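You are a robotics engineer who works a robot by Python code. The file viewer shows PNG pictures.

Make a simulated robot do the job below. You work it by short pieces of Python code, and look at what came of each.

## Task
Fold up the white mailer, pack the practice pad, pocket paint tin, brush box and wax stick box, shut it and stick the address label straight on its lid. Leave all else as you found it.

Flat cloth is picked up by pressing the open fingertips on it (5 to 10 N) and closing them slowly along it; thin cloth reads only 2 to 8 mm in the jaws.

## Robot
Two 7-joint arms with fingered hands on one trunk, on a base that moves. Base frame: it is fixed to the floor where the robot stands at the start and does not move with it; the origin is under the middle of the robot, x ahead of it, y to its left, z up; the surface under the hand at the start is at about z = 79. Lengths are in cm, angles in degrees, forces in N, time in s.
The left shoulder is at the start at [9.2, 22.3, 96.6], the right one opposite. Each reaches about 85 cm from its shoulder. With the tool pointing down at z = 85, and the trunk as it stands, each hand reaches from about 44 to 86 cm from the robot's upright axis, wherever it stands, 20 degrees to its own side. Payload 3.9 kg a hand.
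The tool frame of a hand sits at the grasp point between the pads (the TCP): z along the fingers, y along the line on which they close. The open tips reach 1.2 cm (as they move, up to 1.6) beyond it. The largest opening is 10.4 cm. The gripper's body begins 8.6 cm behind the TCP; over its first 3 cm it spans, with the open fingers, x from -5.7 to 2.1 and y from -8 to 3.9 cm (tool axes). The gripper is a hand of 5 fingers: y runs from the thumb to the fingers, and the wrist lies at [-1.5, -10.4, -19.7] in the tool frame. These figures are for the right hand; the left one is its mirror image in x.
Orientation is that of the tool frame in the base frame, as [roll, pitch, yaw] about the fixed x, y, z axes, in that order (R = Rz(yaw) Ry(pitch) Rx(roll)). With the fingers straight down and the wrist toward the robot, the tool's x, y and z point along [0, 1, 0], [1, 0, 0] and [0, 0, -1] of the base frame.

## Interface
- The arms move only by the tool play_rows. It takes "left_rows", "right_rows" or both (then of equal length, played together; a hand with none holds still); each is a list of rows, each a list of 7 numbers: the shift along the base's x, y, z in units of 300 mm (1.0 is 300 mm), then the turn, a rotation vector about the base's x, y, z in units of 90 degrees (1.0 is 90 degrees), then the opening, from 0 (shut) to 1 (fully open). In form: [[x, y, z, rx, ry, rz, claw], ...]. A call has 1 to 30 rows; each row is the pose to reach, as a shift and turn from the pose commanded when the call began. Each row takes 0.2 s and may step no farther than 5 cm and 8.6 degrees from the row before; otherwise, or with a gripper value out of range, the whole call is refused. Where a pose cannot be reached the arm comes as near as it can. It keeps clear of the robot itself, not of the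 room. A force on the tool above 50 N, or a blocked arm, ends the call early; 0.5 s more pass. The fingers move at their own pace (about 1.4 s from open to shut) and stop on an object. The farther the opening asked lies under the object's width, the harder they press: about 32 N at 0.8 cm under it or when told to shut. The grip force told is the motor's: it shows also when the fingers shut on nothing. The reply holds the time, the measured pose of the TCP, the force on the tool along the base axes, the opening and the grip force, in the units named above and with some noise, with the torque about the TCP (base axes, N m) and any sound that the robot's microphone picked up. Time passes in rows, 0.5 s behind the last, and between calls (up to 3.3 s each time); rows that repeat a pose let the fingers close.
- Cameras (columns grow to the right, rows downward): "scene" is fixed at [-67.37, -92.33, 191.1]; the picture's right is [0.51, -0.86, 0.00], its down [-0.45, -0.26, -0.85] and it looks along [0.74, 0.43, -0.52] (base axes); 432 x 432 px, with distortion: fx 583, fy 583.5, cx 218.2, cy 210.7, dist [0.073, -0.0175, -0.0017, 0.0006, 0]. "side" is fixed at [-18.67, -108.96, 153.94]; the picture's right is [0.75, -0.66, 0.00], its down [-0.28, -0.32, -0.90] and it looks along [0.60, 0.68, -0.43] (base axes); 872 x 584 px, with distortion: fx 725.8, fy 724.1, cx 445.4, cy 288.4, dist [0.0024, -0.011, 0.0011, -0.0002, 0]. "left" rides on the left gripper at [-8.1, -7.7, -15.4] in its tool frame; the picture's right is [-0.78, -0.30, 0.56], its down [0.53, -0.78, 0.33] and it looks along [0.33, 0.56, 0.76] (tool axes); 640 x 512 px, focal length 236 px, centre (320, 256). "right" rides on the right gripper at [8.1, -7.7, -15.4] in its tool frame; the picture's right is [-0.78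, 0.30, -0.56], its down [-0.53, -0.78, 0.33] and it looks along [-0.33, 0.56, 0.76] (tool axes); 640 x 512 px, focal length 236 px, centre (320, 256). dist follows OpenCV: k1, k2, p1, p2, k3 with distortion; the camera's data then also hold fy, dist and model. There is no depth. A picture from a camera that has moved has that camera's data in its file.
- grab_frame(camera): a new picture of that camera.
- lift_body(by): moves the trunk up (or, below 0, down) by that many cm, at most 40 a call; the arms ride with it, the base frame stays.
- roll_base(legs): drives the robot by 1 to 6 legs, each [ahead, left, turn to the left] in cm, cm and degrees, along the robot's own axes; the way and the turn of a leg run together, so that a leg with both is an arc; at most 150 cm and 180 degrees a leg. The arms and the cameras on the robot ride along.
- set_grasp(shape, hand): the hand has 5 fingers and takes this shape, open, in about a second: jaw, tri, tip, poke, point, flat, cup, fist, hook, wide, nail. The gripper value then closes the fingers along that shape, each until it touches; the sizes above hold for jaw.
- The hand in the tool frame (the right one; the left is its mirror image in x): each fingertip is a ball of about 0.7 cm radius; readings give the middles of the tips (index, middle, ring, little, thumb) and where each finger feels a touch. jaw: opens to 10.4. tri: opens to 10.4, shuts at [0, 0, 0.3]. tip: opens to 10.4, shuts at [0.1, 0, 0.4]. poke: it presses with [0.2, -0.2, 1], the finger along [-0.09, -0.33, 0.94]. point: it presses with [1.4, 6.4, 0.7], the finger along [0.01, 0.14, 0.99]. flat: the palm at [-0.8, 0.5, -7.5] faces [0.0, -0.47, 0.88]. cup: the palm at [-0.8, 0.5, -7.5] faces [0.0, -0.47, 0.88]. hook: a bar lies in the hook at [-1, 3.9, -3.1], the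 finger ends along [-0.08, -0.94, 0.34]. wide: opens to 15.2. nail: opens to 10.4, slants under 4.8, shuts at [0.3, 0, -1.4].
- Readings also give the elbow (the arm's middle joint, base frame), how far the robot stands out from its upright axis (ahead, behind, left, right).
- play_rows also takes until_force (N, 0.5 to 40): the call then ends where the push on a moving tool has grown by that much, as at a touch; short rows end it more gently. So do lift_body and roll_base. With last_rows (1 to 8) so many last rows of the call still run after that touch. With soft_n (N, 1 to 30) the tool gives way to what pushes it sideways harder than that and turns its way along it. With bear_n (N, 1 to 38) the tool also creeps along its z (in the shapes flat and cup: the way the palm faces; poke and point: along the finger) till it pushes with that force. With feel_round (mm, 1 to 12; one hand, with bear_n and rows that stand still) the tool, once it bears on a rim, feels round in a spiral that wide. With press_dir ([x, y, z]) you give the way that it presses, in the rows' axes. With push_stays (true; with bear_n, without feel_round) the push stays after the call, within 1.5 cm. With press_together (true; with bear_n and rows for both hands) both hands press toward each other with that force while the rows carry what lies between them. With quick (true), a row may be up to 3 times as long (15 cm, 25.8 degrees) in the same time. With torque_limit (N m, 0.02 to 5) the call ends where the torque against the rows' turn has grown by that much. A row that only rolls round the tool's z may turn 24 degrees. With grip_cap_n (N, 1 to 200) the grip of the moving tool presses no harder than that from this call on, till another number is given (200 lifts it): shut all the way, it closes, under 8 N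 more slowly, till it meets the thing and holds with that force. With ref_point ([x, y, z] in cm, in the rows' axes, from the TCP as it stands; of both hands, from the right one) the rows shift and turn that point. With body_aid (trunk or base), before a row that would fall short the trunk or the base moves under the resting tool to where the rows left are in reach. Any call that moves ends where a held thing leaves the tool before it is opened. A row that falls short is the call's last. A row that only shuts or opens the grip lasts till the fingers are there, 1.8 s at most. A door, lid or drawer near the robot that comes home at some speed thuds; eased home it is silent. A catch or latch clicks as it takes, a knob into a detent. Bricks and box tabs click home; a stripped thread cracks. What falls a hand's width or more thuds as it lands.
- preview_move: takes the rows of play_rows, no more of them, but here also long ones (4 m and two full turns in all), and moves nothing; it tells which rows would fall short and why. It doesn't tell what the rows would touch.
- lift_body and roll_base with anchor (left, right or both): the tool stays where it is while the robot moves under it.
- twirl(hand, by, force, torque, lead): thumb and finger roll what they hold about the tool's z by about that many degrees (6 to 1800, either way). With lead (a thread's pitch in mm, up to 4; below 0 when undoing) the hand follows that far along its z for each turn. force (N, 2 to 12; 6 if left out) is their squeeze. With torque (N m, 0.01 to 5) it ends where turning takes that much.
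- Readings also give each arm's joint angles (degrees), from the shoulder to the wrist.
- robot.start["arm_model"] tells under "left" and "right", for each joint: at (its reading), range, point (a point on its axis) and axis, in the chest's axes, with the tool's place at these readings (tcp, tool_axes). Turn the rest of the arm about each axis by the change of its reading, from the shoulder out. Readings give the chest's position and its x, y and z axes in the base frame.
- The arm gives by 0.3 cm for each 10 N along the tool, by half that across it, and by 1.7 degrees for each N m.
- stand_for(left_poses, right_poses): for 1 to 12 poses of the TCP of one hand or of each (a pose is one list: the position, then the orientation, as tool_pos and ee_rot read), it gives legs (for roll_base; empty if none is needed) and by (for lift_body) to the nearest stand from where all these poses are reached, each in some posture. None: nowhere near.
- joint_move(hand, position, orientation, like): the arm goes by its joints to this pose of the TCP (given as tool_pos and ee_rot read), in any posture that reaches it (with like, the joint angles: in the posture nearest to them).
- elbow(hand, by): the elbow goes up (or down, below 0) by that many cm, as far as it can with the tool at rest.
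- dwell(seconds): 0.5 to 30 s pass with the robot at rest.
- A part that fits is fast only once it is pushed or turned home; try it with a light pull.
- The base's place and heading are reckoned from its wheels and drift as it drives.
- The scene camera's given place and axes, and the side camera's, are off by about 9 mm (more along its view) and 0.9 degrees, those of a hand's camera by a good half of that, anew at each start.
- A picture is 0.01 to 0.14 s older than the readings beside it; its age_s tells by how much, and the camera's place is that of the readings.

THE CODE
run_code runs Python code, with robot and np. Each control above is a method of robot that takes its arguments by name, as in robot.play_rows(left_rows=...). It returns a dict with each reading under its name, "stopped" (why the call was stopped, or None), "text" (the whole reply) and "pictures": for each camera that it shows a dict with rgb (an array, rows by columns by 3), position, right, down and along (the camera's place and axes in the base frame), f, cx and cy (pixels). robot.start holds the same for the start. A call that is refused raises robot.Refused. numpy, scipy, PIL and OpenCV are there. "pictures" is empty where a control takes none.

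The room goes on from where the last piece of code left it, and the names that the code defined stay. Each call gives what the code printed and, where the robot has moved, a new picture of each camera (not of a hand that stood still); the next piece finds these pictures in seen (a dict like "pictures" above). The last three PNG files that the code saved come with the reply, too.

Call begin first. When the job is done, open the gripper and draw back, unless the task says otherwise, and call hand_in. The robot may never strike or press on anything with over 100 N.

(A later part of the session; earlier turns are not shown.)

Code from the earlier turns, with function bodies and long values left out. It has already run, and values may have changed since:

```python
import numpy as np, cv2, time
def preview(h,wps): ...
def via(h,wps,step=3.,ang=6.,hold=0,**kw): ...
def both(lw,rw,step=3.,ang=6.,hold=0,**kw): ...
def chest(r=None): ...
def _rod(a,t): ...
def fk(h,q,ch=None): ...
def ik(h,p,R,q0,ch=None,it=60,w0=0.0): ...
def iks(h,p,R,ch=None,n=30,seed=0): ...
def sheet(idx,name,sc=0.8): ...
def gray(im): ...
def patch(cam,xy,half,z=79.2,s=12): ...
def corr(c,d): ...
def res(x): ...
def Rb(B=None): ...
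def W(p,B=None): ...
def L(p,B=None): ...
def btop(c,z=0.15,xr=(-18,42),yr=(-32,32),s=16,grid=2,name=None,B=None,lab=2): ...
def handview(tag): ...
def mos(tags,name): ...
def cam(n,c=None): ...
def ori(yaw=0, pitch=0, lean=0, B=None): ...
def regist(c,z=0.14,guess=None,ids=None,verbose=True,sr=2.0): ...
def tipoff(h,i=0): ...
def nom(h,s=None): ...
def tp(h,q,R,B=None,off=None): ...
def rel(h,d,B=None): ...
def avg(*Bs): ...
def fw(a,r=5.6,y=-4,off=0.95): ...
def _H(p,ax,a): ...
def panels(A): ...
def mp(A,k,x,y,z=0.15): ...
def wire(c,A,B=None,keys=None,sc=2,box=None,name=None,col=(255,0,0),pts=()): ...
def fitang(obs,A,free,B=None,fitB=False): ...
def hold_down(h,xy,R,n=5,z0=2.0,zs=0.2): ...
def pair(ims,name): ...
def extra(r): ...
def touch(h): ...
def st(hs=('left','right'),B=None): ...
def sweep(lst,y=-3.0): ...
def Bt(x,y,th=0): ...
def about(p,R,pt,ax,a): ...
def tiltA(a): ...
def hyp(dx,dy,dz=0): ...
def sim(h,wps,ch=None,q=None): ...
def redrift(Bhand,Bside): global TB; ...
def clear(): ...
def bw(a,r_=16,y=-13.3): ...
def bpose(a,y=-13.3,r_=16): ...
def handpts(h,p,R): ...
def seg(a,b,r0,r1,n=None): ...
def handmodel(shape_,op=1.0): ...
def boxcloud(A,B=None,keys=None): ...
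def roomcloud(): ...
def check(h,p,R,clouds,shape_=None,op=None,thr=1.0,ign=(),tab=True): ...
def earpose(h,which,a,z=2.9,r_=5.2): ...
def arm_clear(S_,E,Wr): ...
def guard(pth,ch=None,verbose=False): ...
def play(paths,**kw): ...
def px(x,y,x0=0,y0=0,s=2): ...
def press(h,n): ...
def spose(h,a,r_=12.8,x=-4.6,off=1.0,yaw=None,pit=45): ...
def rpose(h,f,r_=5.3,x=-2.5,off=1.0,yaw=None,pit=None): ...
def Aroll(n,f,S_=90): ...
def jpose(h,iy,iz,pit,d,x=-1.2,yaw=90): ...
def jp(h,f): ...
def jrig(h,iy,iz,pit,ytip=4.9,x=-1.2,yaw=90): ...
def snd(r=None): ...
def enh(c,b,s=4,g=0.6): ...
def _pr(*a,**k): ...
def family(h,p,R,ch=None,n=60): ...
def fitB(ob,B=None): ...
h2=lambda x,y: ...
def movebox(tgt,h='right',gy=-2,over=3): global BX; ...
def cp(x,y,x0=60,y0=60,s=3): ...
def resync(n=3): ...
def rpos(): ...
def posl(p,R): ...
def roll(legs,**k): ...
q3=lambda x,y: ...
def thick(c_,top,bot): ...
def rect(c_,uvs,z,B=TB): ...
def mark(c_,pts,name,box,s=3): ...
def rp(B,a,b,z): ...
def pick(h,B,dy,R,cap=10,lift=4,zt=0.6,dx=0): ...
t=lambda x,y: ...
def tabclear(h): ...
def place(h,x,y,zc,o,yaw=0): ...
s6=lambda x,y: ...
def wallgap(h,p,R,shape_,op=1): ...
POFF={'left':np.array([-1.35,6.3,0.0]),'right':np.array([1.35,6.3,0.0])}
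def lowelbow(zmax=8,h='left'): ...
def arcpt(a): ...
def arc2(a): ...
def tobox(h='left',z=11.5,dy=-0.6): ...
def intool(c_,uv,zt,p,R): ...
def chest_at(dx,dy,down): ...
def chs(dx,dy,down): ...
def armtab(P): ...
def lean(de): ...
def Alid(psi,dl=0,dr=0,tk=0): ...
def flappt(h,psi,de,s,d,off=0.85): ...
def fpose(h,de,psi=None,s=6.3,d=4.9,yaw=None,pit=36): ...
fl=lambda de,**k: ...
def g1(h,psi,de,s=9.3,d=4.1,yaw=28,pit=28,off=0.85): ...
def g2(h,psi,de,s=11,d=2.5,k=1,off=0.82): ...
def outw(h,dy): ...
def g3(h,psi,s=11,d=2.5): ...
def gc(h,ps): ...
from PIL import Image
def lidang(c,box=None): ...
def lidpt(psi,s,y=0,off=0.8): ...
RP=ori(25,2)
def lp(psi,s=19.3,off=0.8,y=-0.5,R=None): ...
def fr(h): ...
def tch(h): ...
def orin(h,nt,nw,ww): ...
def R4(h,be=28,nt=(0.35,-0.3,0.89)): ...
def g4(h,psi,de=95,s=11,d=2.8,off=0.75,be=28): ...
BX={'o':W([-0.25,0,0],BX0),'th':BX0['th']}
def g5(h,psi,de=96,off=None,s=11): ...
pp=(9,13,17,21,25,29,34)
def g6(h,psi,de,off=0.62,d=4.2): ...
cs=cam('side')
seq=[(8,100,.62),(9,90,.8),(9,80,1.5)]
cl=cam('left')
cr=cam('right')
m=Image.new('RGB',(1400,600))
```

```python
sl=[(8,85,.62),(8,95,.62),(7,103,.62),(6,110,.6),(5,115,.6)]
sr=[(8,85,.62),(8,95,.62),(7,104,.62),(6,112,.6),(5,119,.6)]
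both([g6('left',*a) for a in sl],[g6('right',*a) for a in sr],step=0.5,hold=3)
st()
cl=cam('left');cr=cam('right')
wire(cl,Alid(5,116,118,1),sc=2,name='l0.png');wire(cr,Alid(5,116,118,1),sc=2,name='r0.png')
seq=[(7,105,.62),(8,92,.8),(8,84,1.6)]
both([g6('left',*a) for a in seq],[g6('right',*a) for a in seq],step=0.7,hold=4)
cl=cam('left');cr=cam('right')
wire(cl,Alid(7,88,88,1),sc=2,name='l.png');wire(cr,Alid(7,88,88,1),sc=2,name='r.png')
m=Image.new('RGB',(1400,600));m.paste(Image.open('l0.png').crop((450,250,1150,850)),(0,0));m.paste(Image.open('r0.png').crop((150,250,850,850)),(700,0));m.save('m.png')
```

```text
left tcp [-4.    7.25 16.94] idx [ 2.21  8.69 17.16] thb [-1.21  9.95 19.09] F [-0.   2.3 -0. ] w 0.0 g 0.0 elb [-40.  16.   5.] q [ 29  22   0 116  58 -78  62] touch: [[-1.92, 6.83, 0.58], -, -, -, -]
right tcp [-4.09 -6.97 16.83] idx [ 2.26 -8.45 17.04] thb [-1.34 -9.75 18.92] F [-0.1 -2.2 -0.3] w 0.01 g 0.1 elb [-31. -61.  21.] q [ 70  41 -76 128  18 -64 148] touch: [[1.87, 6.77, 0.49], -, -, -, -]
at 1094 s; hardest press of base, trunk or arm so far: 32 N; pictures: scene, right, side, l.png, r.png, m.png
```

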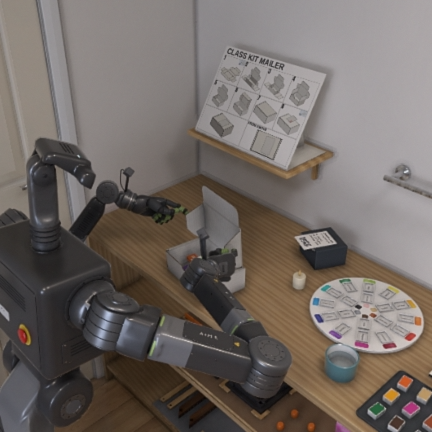

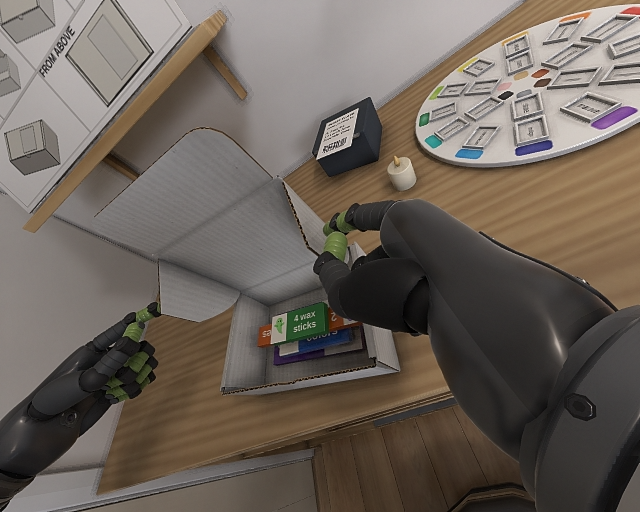

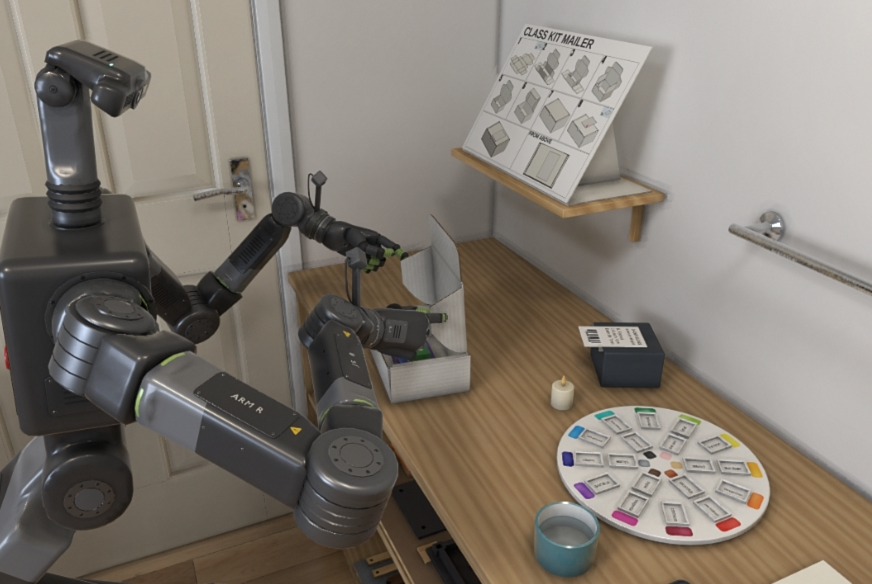

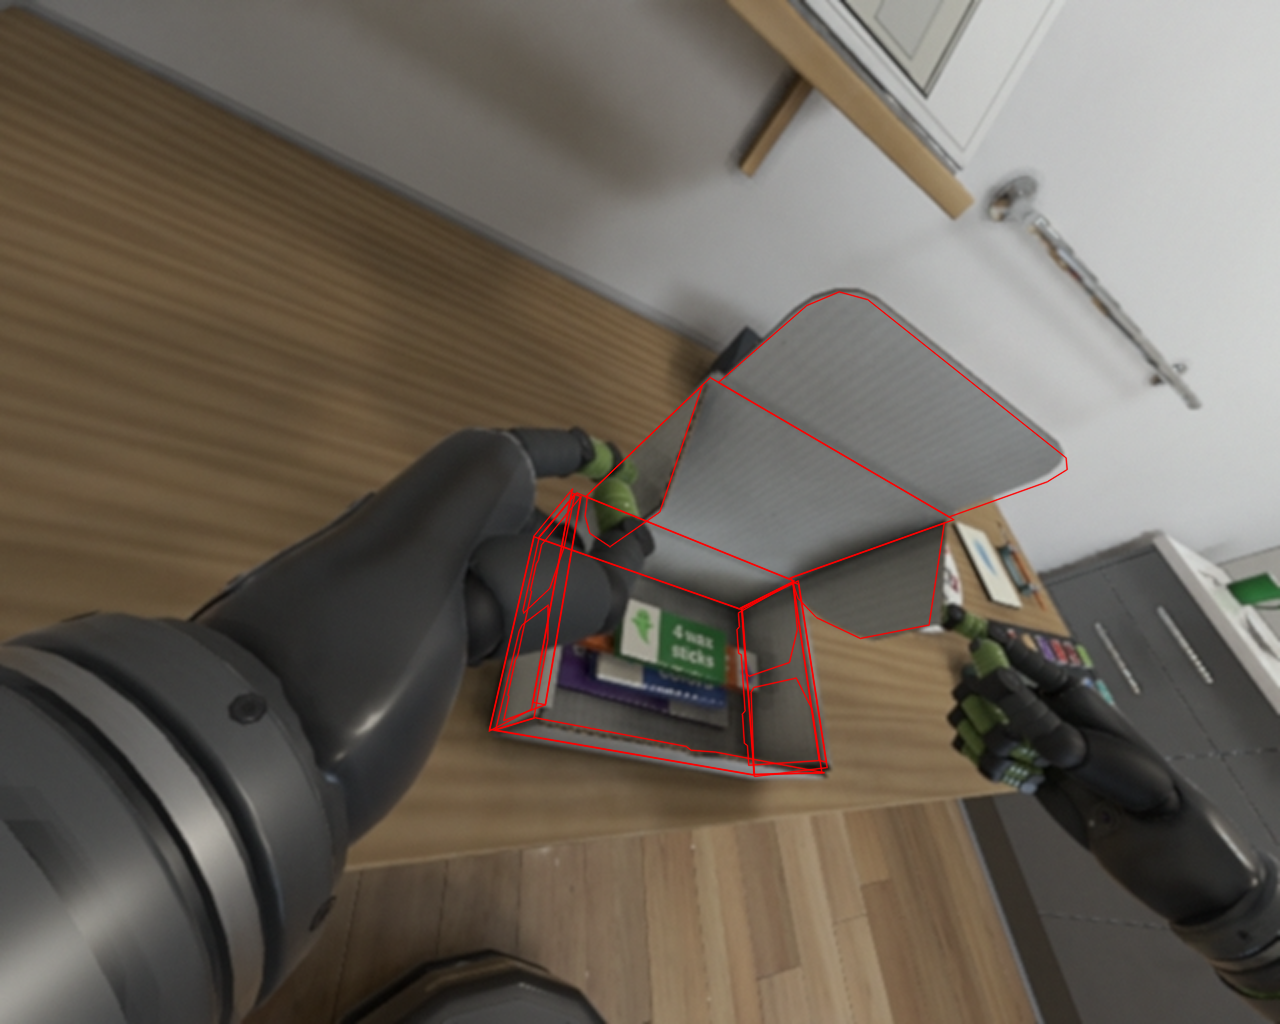

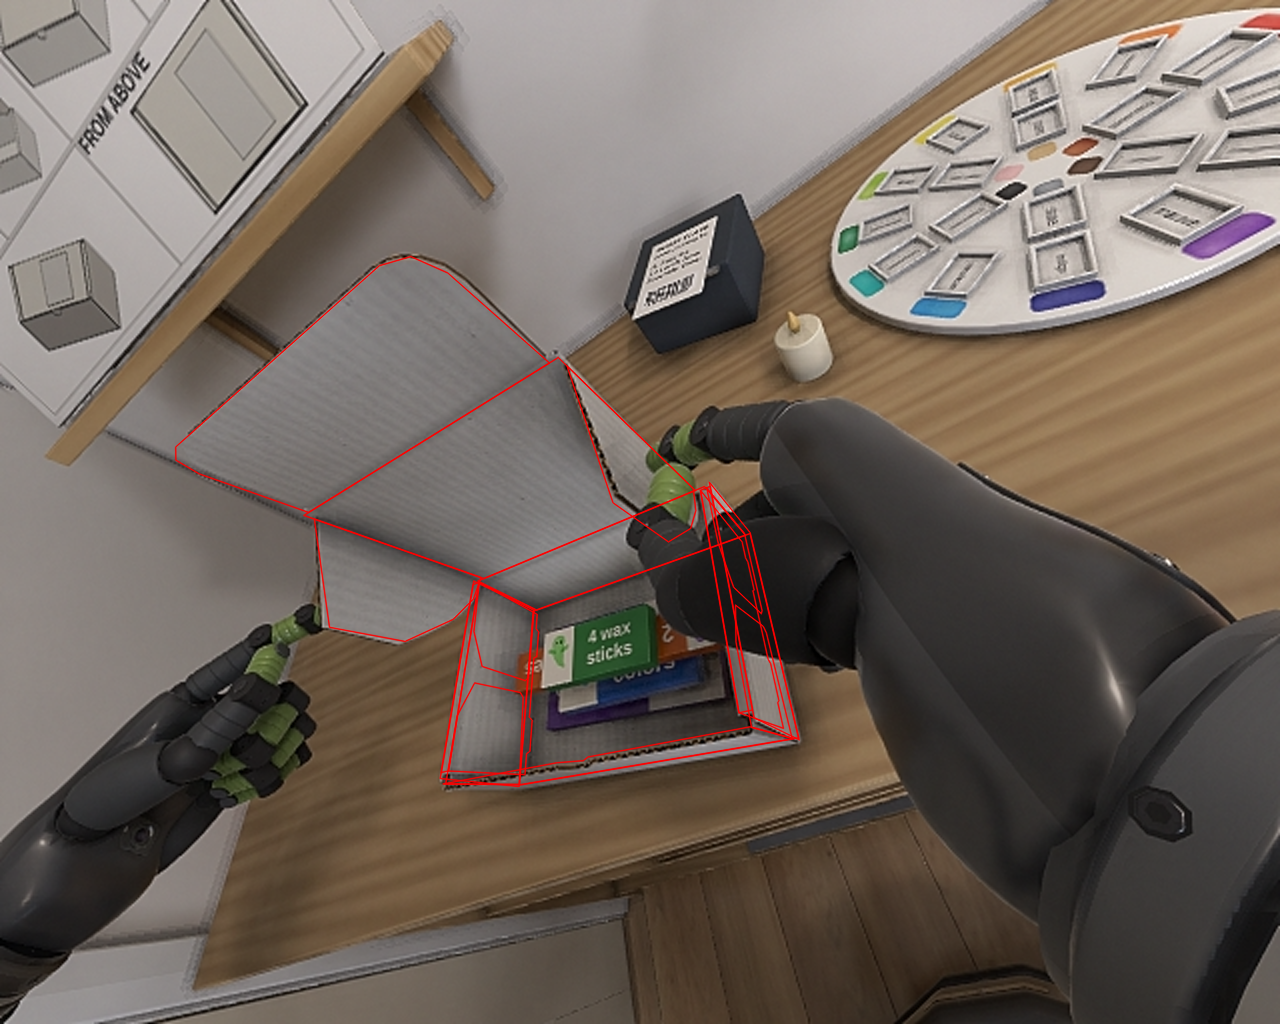

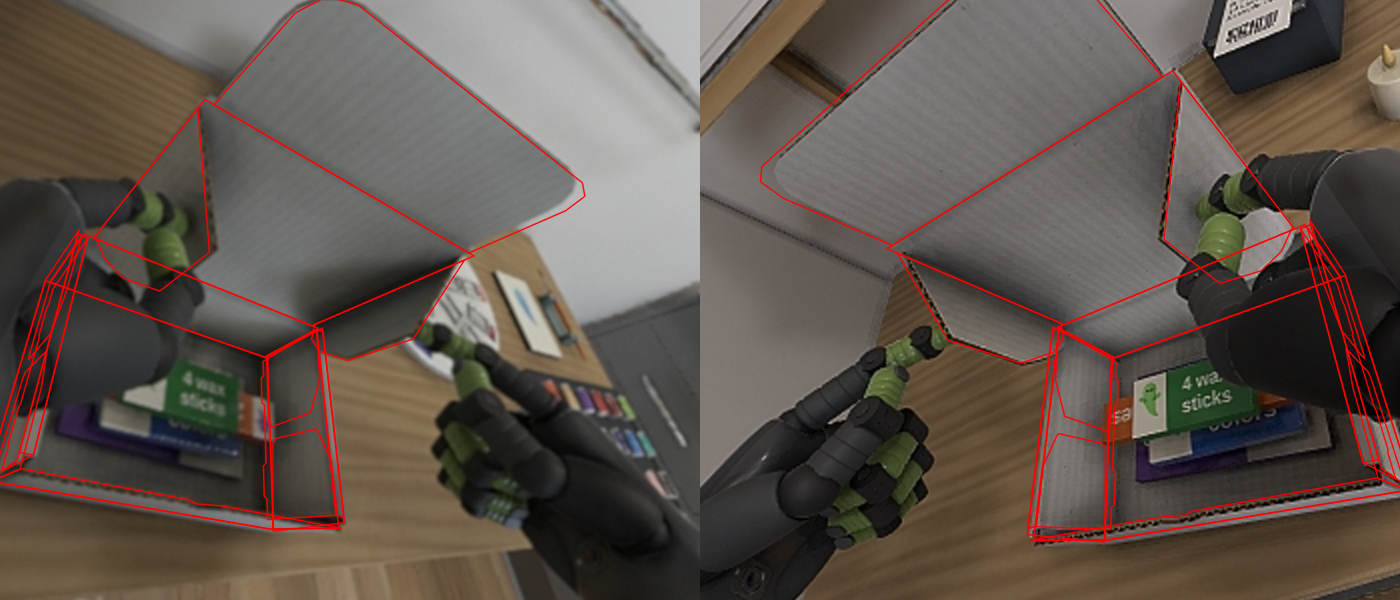

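```python
def tuckpt(psi,tk,d,y=0,off=0.85):
    a=np.radians(psi+tk)
    return lidpt(psi,14.0,y,0)+d*np.array([-np.sin(a),0,np.cos(a)])+off*np.array([np.cos(a),0,np.sin(a)])
PS=lambda tk:np.interp(tk,[0,40,100],[14,14,7])
RA=ori(-6,62)
def anv(tk,off=-0.85): return tp('left',lidpt(PS(tk),np.interp(tk,[0,35,60,85,100],[12.6,12.6,10.8,8.9,8.4]),-0.5,off),RA,off=POFF['left'])
def psh(tk): return tp('right',tuckpt(PS(tk),tk,5.8-1.4*tk/100,-0.5),RP,off=POFF['right'])
for tk in (0,20,35,50,60,70,85,100):
    c_=boxcloud(Alid(PS(tk),87,87,tk))
    print(tk,'L',check('left',*anv(tk),c_,thr=1.5),'R',check('right',*psh(tk),c_,thr=1.5))
wl=[tp('left',[-3,15,19],R4('left',22),off=POFF['left']),tp('left',[-6,8,20],ori(-20,50),off=POFF['left']),anv(0,-5),anv(0),anv(100)]
sim('left',wl)
sim('right',[tp('right',[3.5,-17,22],ori(30,25),off=POFF['right']),tp('right',[5,-13,31],ori(25,10),off=POFF['right']),lp(6,23.5,1.8),psh(0),psh(50),psh(100)])
c_=boxcloud(Alid(6,87,87,1))
for w in wl[:3]:print(check('left',*w,c_,thr=2))
```

```text
0 L ['itip-LID 0.2', 'itip-TK 1.0', 'idx-LID 1.5'] R ['itip-TK 0.2', 'idx-TK 0.4', 'oth-TK 1.5']
20 L ['itip-LID 0.2', 'itip-TK 1.0', 'idx-LID 1.5', 'idx-TK 1.5'] R ['itip-TK 0.1', 'idx-TK 0.8', 'oth-TK 1.4']
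35 L ['itip-LID 0.2', 'itip-TK 1.0', 'idx-LID 1.5', 'idx-TK 1.3'] R ['itip-TK 0.1', 'idx-TK 1.2']
50 L ['itip-LID 0.2', 'idx-LID 1.5'] R ['itip-TK 0.1', 'idx-TK 1.4']
60 L ['itip-LID 0.2', 'idx-LID 1.5'] R ['itip-TK 0.1']
70 L ['itip-LID 0.2'] R ['itip-TK 0.1']
85 L ['itip-LID 0.2'] R ['itip-TK 0.1']
100 L ['itip-LID 0.2'] R ['itip-TK 0.0']
  left [ 24.  30.  12. 119.  70. -82.  59.] err 0.01 elb [-43.  20.   5.] wr [-23.  19.  27.]
  left [  4.  31.   1. 134.  45. -39.  -4.] err 0.01 elb [-53.  21.   3.] wr [-30.  11.  20.]
  left [  2.  -4. -13. 124.   6. -22. -10.] err 0.01 elb [-55.   1.  -1.] wr [-28.  -4.  13.]
  left [  9.  -6. -12. 117.   6. -24. -10.] err 0.0 elb [-50.   0.  -1.] wr [-24.  -5.  14.]
  left [ 10.  -4. -13. 109.   7. -16. -10.] err 0.0 elb [-50.   1.  -1.] wr [-22.  -5.  10.]
  right [100.  61. -93. 128.  39. -52.  66.] err 0.0 elb [-37. -68.  33.] wr [-24. -41.  33.]
  right [118.  43. -89. 110.  74. -71.  56.] err 0.0 elb [-31. -62.  42.] wr [-19. -35.  48.]
  right [119.  18. -89.  85.  80. -76.  54.] err 0.02 elb [-26. -49.  44.] wr [-13. -22.  50.]
  right [117.  20. -91.  96.  76. -75.  63.] err 0.0 elb [-25. -50.  43.] wr [-16. -21.  46.]
  right [116.  21. -93. 104.  73. -75.  71.] err 0.0 elb [-25. -51.  43.] wr [-20. -21.  43.]
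  right [113.  21. -95. 104.  69. -73.  72.] err 0.0 elb [-25. -51.  41.] wr [-19. -21.  40.]
[]
[]
[]
at 1094 s; hardest press of base, trunk or arm so far: 32 N; pictures: none, as the robot has not moved
```

```python
RA=ori(-14,62)
for tk in (0,60,100): print(check('left',*anv(tk),boxcloud(Alid(PS(tk),87,87,tk)),thr=2))
both([g6('left',8,84,4.5)],[g6('right',8,84,4.5)],step=1)
wr=[tp('right',[3.5,-18,22],ori(30,25),off=POFF['right']),tp('right',[5,-13,31],ori(25,10),off=POFF['right']),lp(6,23.5,1.8)]
via('right',wr,step=2.5,hold=1)
via('right',[lp(6,19.8,1.7)],step=0.6,until_force=2.5)
wl=[tp('left',[-3,15,19],R4('left',22),off=POFF['left']),tp('left',[-4,8,20],ori(-24,50),off=POFF['left']),anv(0,-5),anv(0,-1.2)]
print(preview('left',wl))
via('left',wl,step=2,hold=2)
st()
cs=cam('side');cl=cam('left');cr=cam('right')
wire(cl,Alid(6,87,87,1),sc=2,name='l.png');wire(cr,Alid(6,87,87,1),sc=2,name='r.png')
```

```text
['itip-LID 0.2', 'itip-TK 1.0', 'idx-LID 1.4', 'idx-TK 1.4']
['itip-LID 0.2', 'idx-LID 1.4']
['itip-LID 0.2', 'idx-LID 1.5', 'idx-TK 1.6']
every row is in reach
left fingertips at the last pose, as now bent (base frame): [[59.4, -18.3, 98.3], [54.6, -11.1, 94.9], [55.1, -9.6, 95.0], [55.6, -8.5, 95.0], [56.2, -16.1, 96.7]]
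{'stopped': None, 'text': 'every row is in reach\nleft fingertips at the last pose, as now bent (base frame): [[59.4, -18.3, 98.3], [54.6, -11.1, 94.9], [55.1, -9.6, 95.0], [55.6, -8.5, 95.0], [56.2, -16.1, 96.7]]', 'every row is in reach': '', 'left fingertips at the last pose, as now bent (base frame)': [[59.4, -18.3, 98.3], [54.6, -11.1, 94.9], [55.1, -9.6, 95.0], [55.6, -8.5, 95.0], [56.2, -16.1, 96.7]], 'pictures': {}}
left tcp [ 0.31  1.75 13.8 ] idx [ 2.79 -0.31 19.3 ] thb [-1.    0.28 17.77] F [0.1 0.1 0.1] w 0.0 g 0.2 elb [-49.   6.  -1.] q [ 12   4 -13 118  23 -24 -14] 
right tcp [ 1.66 -4.46 27.07] idx [ 6.81 -0.67 27.23] thb [ 3.65 -1.71 29.92] F [ 0.2 -0.2  0.2] w 0.01 g 0.1 elb [-24. -50.  42.] q [115  19 -89  89  76 -75  57]
at 1108 s; hardest press of base, trunk or arm so far: 32 N; pictures: scene, right, left, side, l.png, r.png
```

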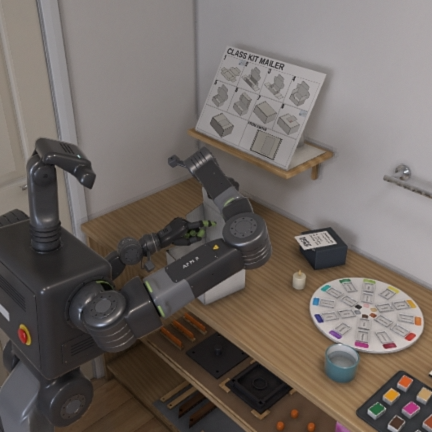

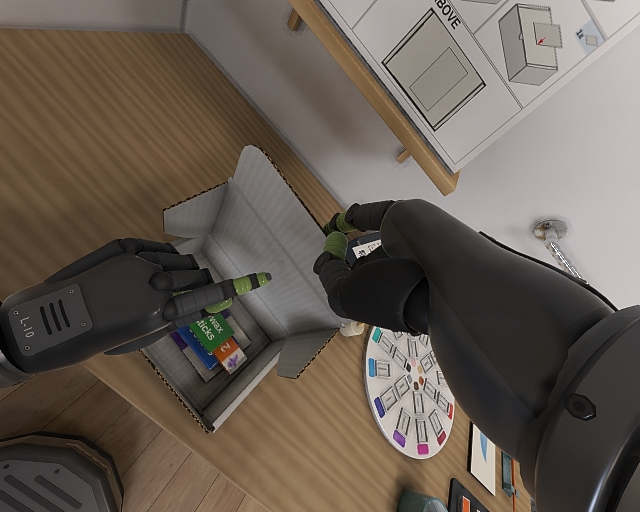

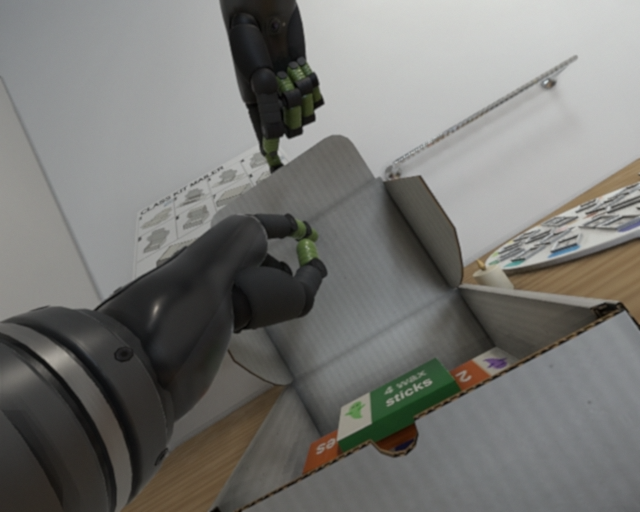

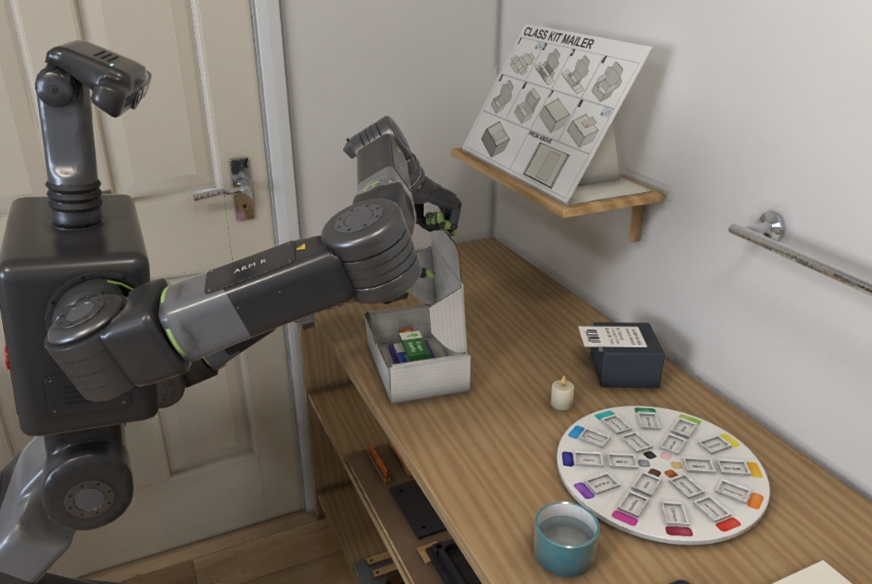

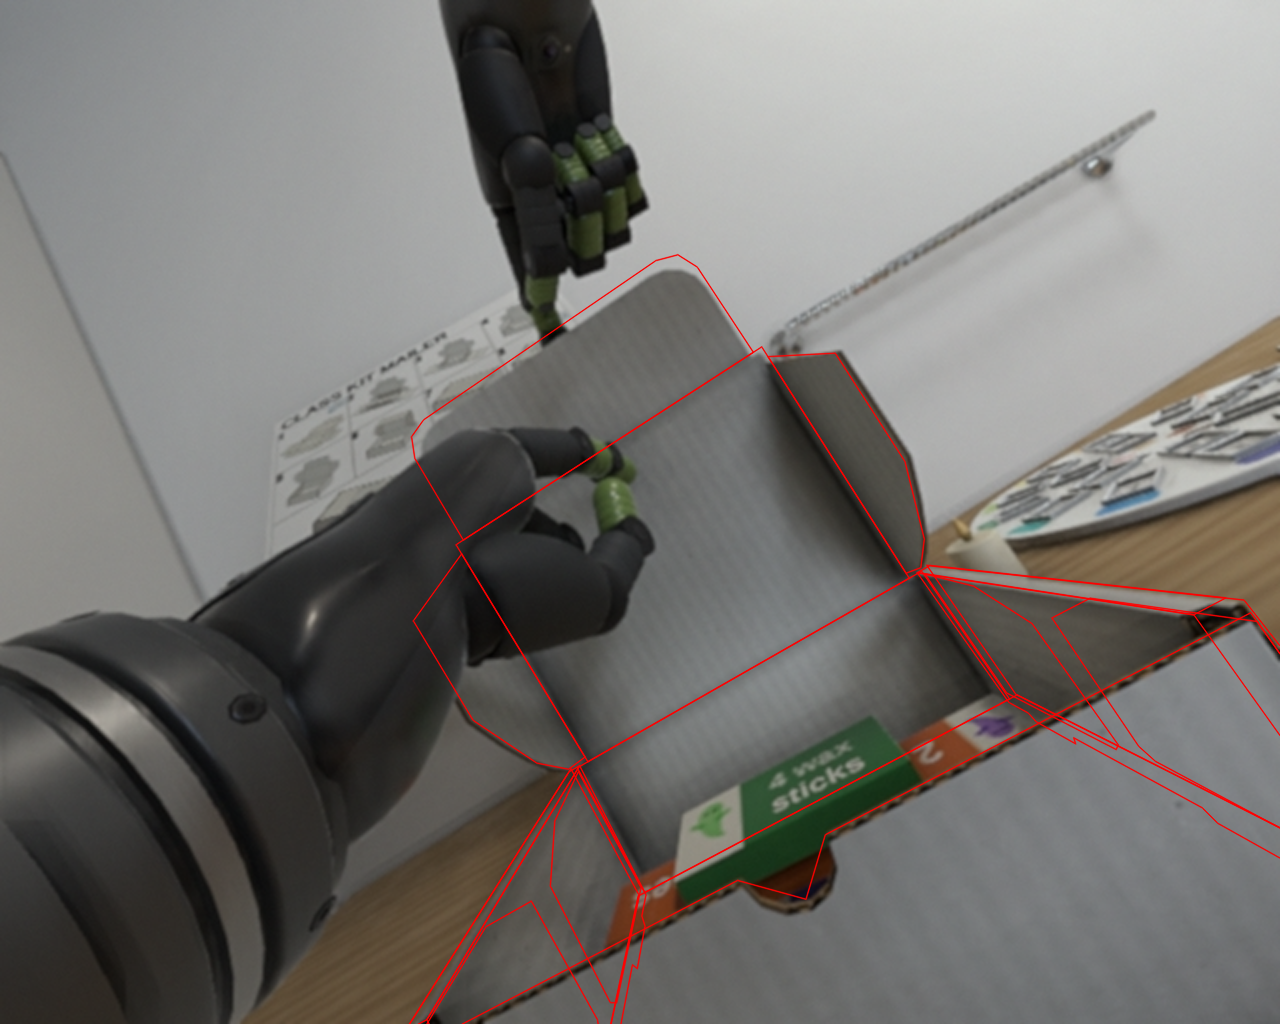

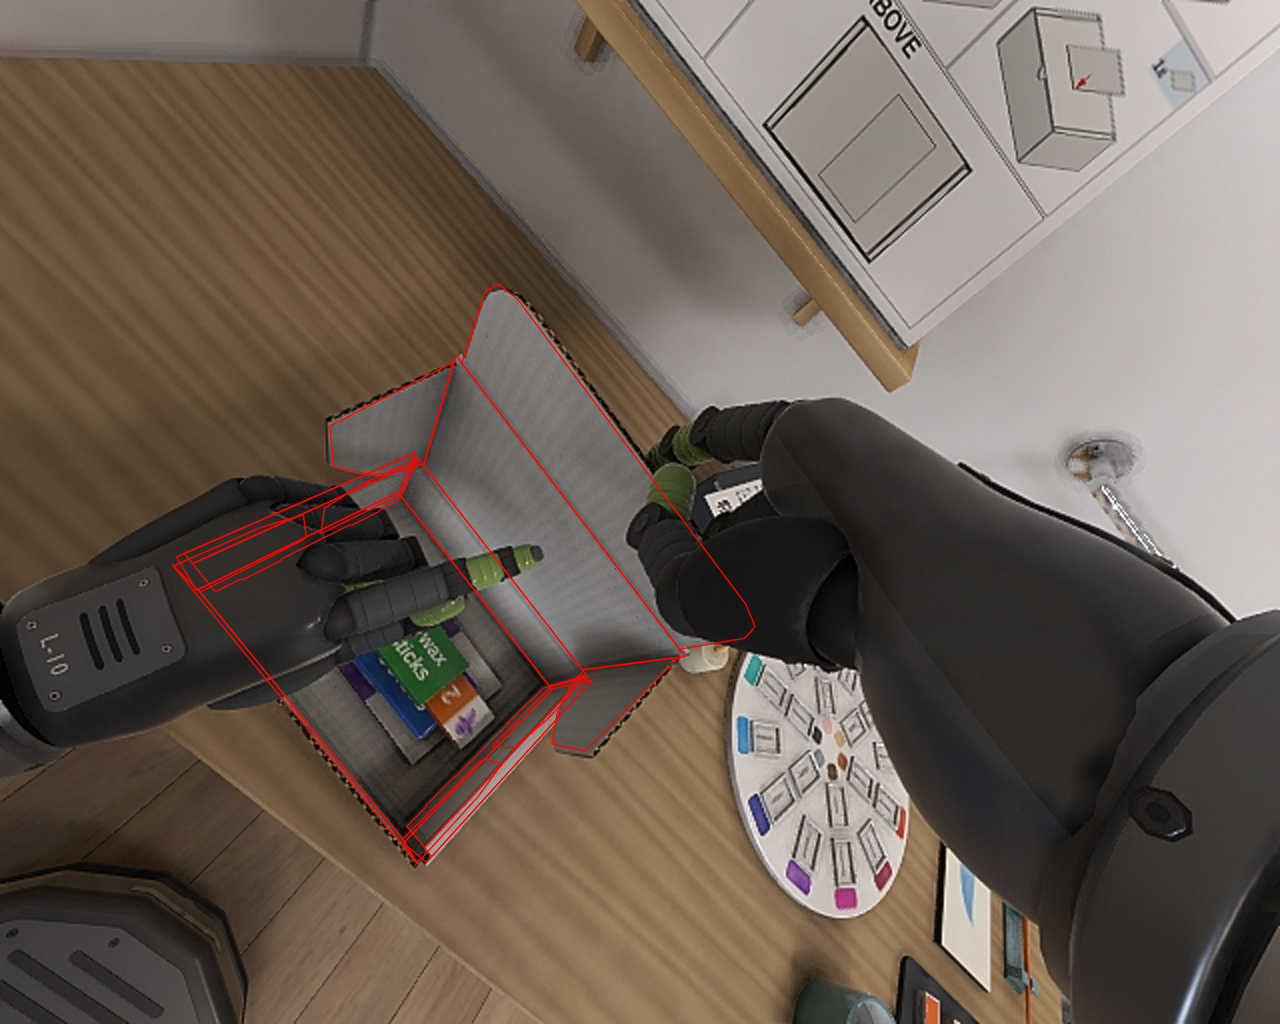

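```python
def psh(tk): return tp('right',tuckpt(PS(tk),tk,5.4-1.1*tk/100,-0.5,0.8),RP,off=POFF['right'])
both([anv(0)],[lp(8,19.5,0.9)],step=0.6)
via('right',[psh(0)],step=0.6,hold=2);print(0,fr('left'),fr('right'))
for tk in (15,30,45):
    both([anv(tk-7.5),anv(tk)],[psh(tk-7.5),psh(tk)],step=0.4,hold=3);print(tk,fr('left'),fr('right'),tch('right'))
cs=cam('side');cl=cam('left');cr=cam('right')
wire(cl,Alid(PS(45),87,87,45),sc=2,name='l.png');wire(cr,Alid(PS(45),87,87,45),sc=2,name='r.png')
```

```text
0 [-0.67  0.32  0.37] [ 0.93 -0.31 -0.33]
15 [-4.51  0.53 -0.67] [ 3.15 -0.06  1.4 ] [[1.54, 5.98, 0.19], None, None, None, None]
30 [-4.64 -0.05 -2.53] [3.89 0.18 1.42] [[1.6, 5.89, 0.28], None, None, None, None]
45 [-5.07 -0.58 -2.11] [4.62 0.55 1.7 ] [[1.45, 5.82, 0.21], None, None, None, None]
at 1117 s; hardest press of base, trunk or arm so far: 32 N; pictures: scene, right, left, side, l.png, r.png
```

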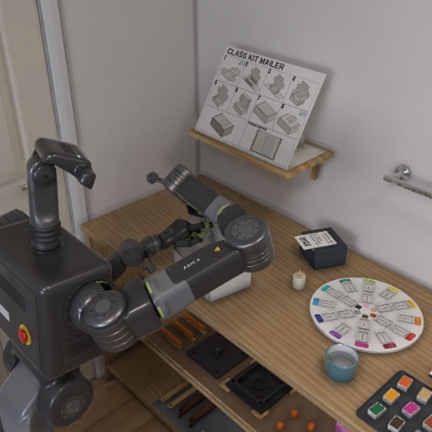

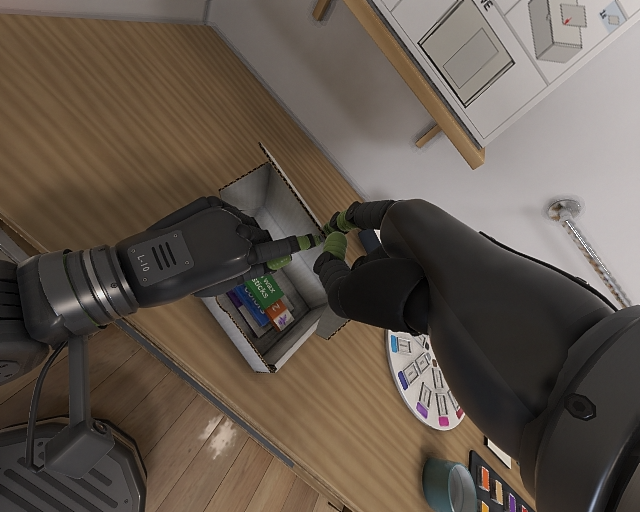

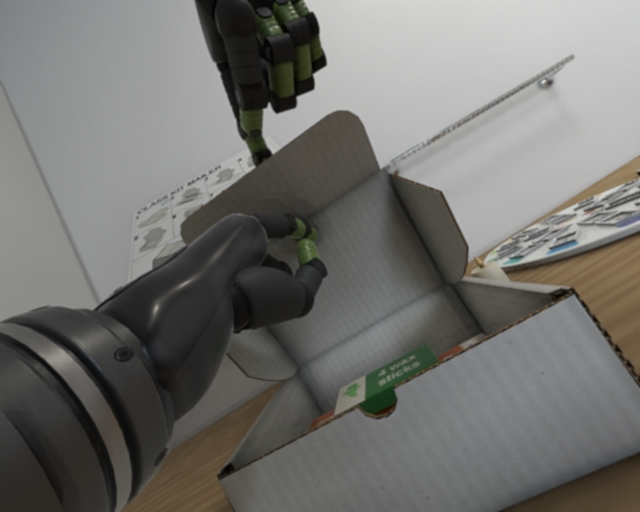

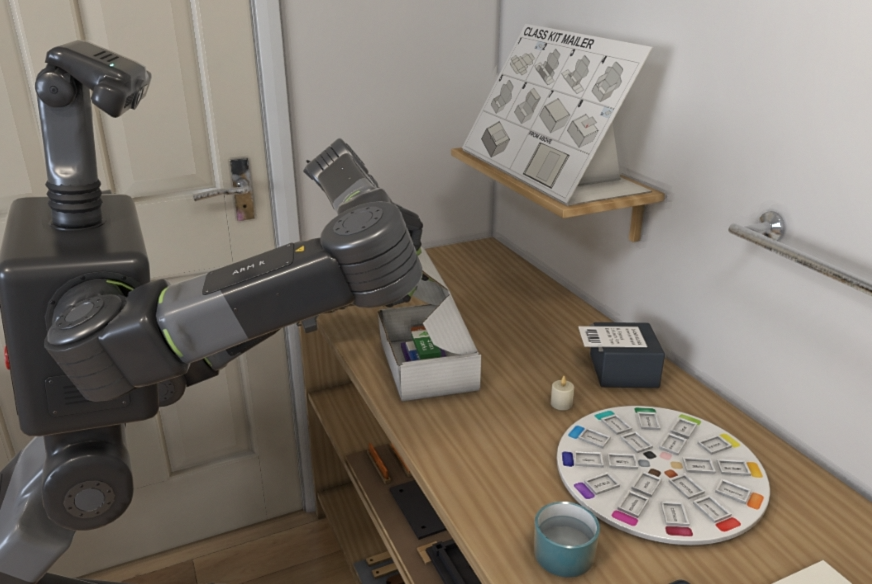

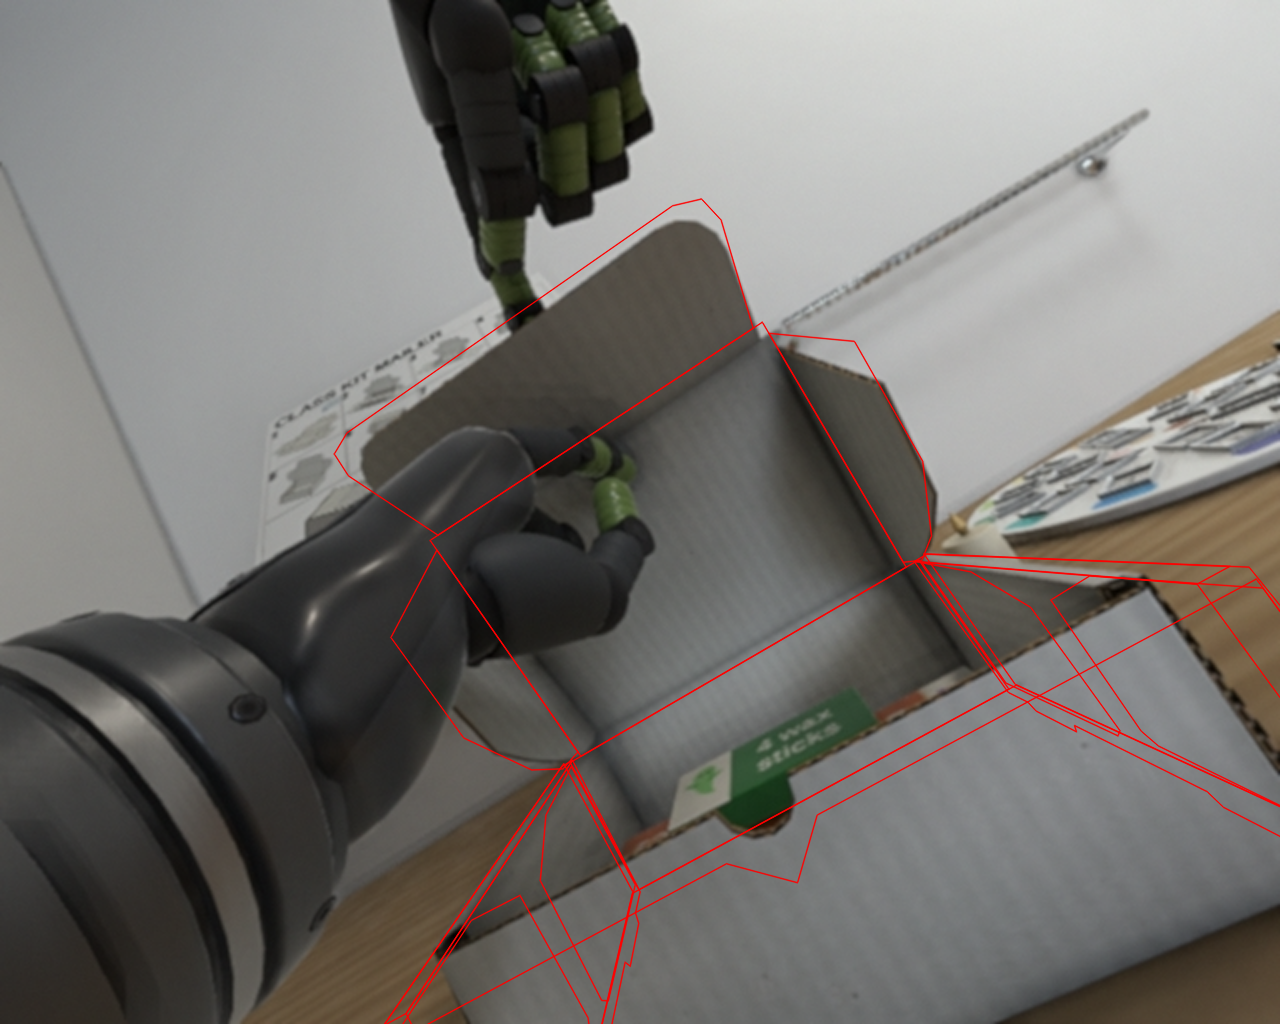

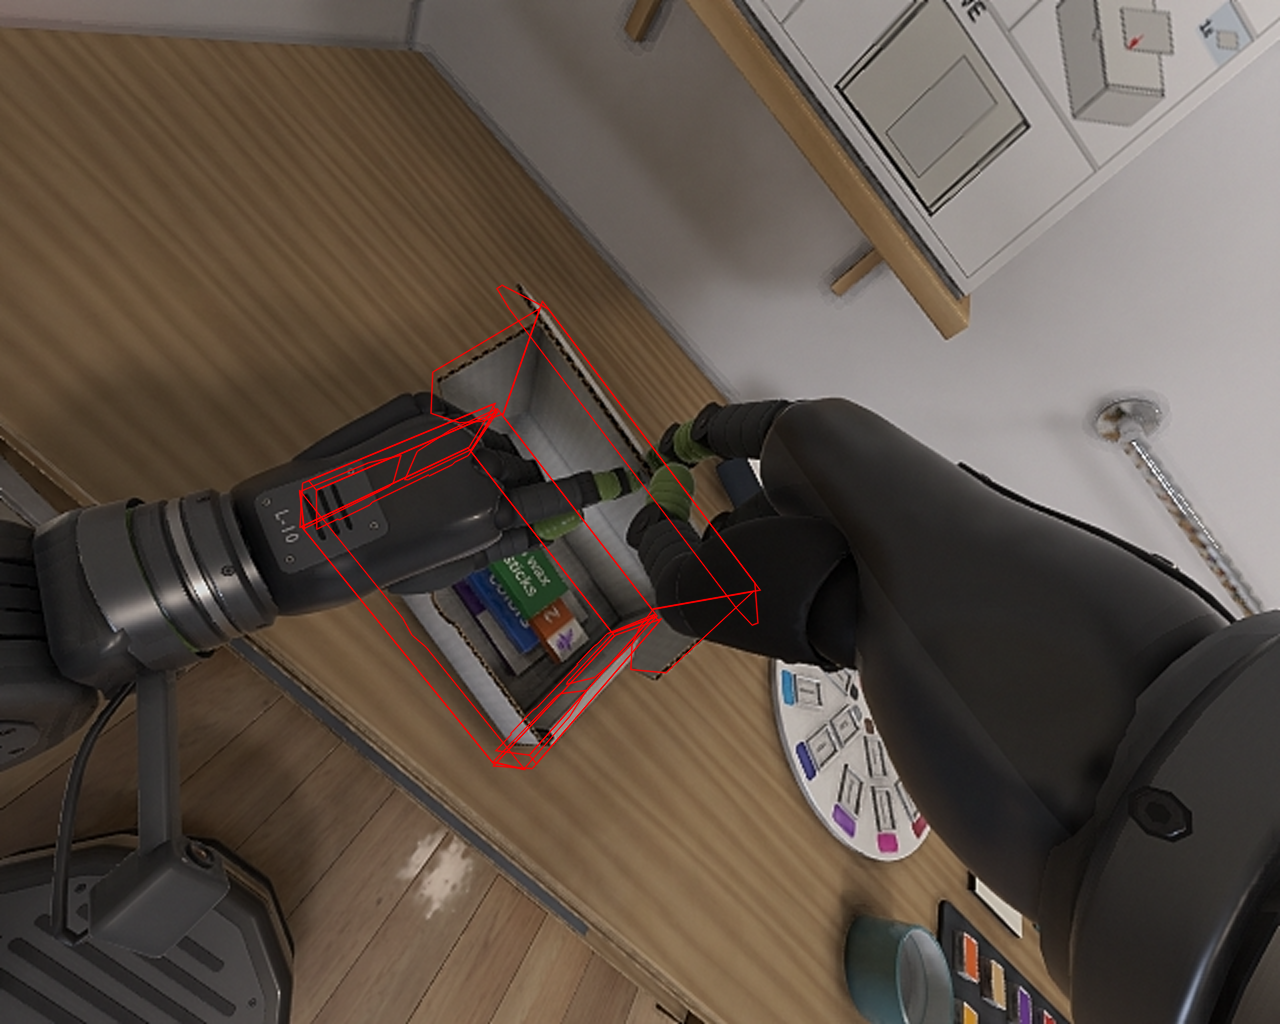

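```python
def shiftB(B,dx,dy=0,dth=0): return {'o':W([dx,dy,0],B),'th':B['th']+dth}
B1=shiftB(BX,2.0,0,0)
a=Alid(24,87,87,28)
wire(cl,a,B1,sc=2,name='l.png');wire(cr,a,B1,sc=3,box=(170,110,420,400),name='r.png');wire(cs,a,B1,sc=5,box=(360,230,510,410),name='s.png')
```

```text
at 1117 s; hardest press of base, trunk or arm so far: 32 N; pictures: l.png, r.png, s.png
```

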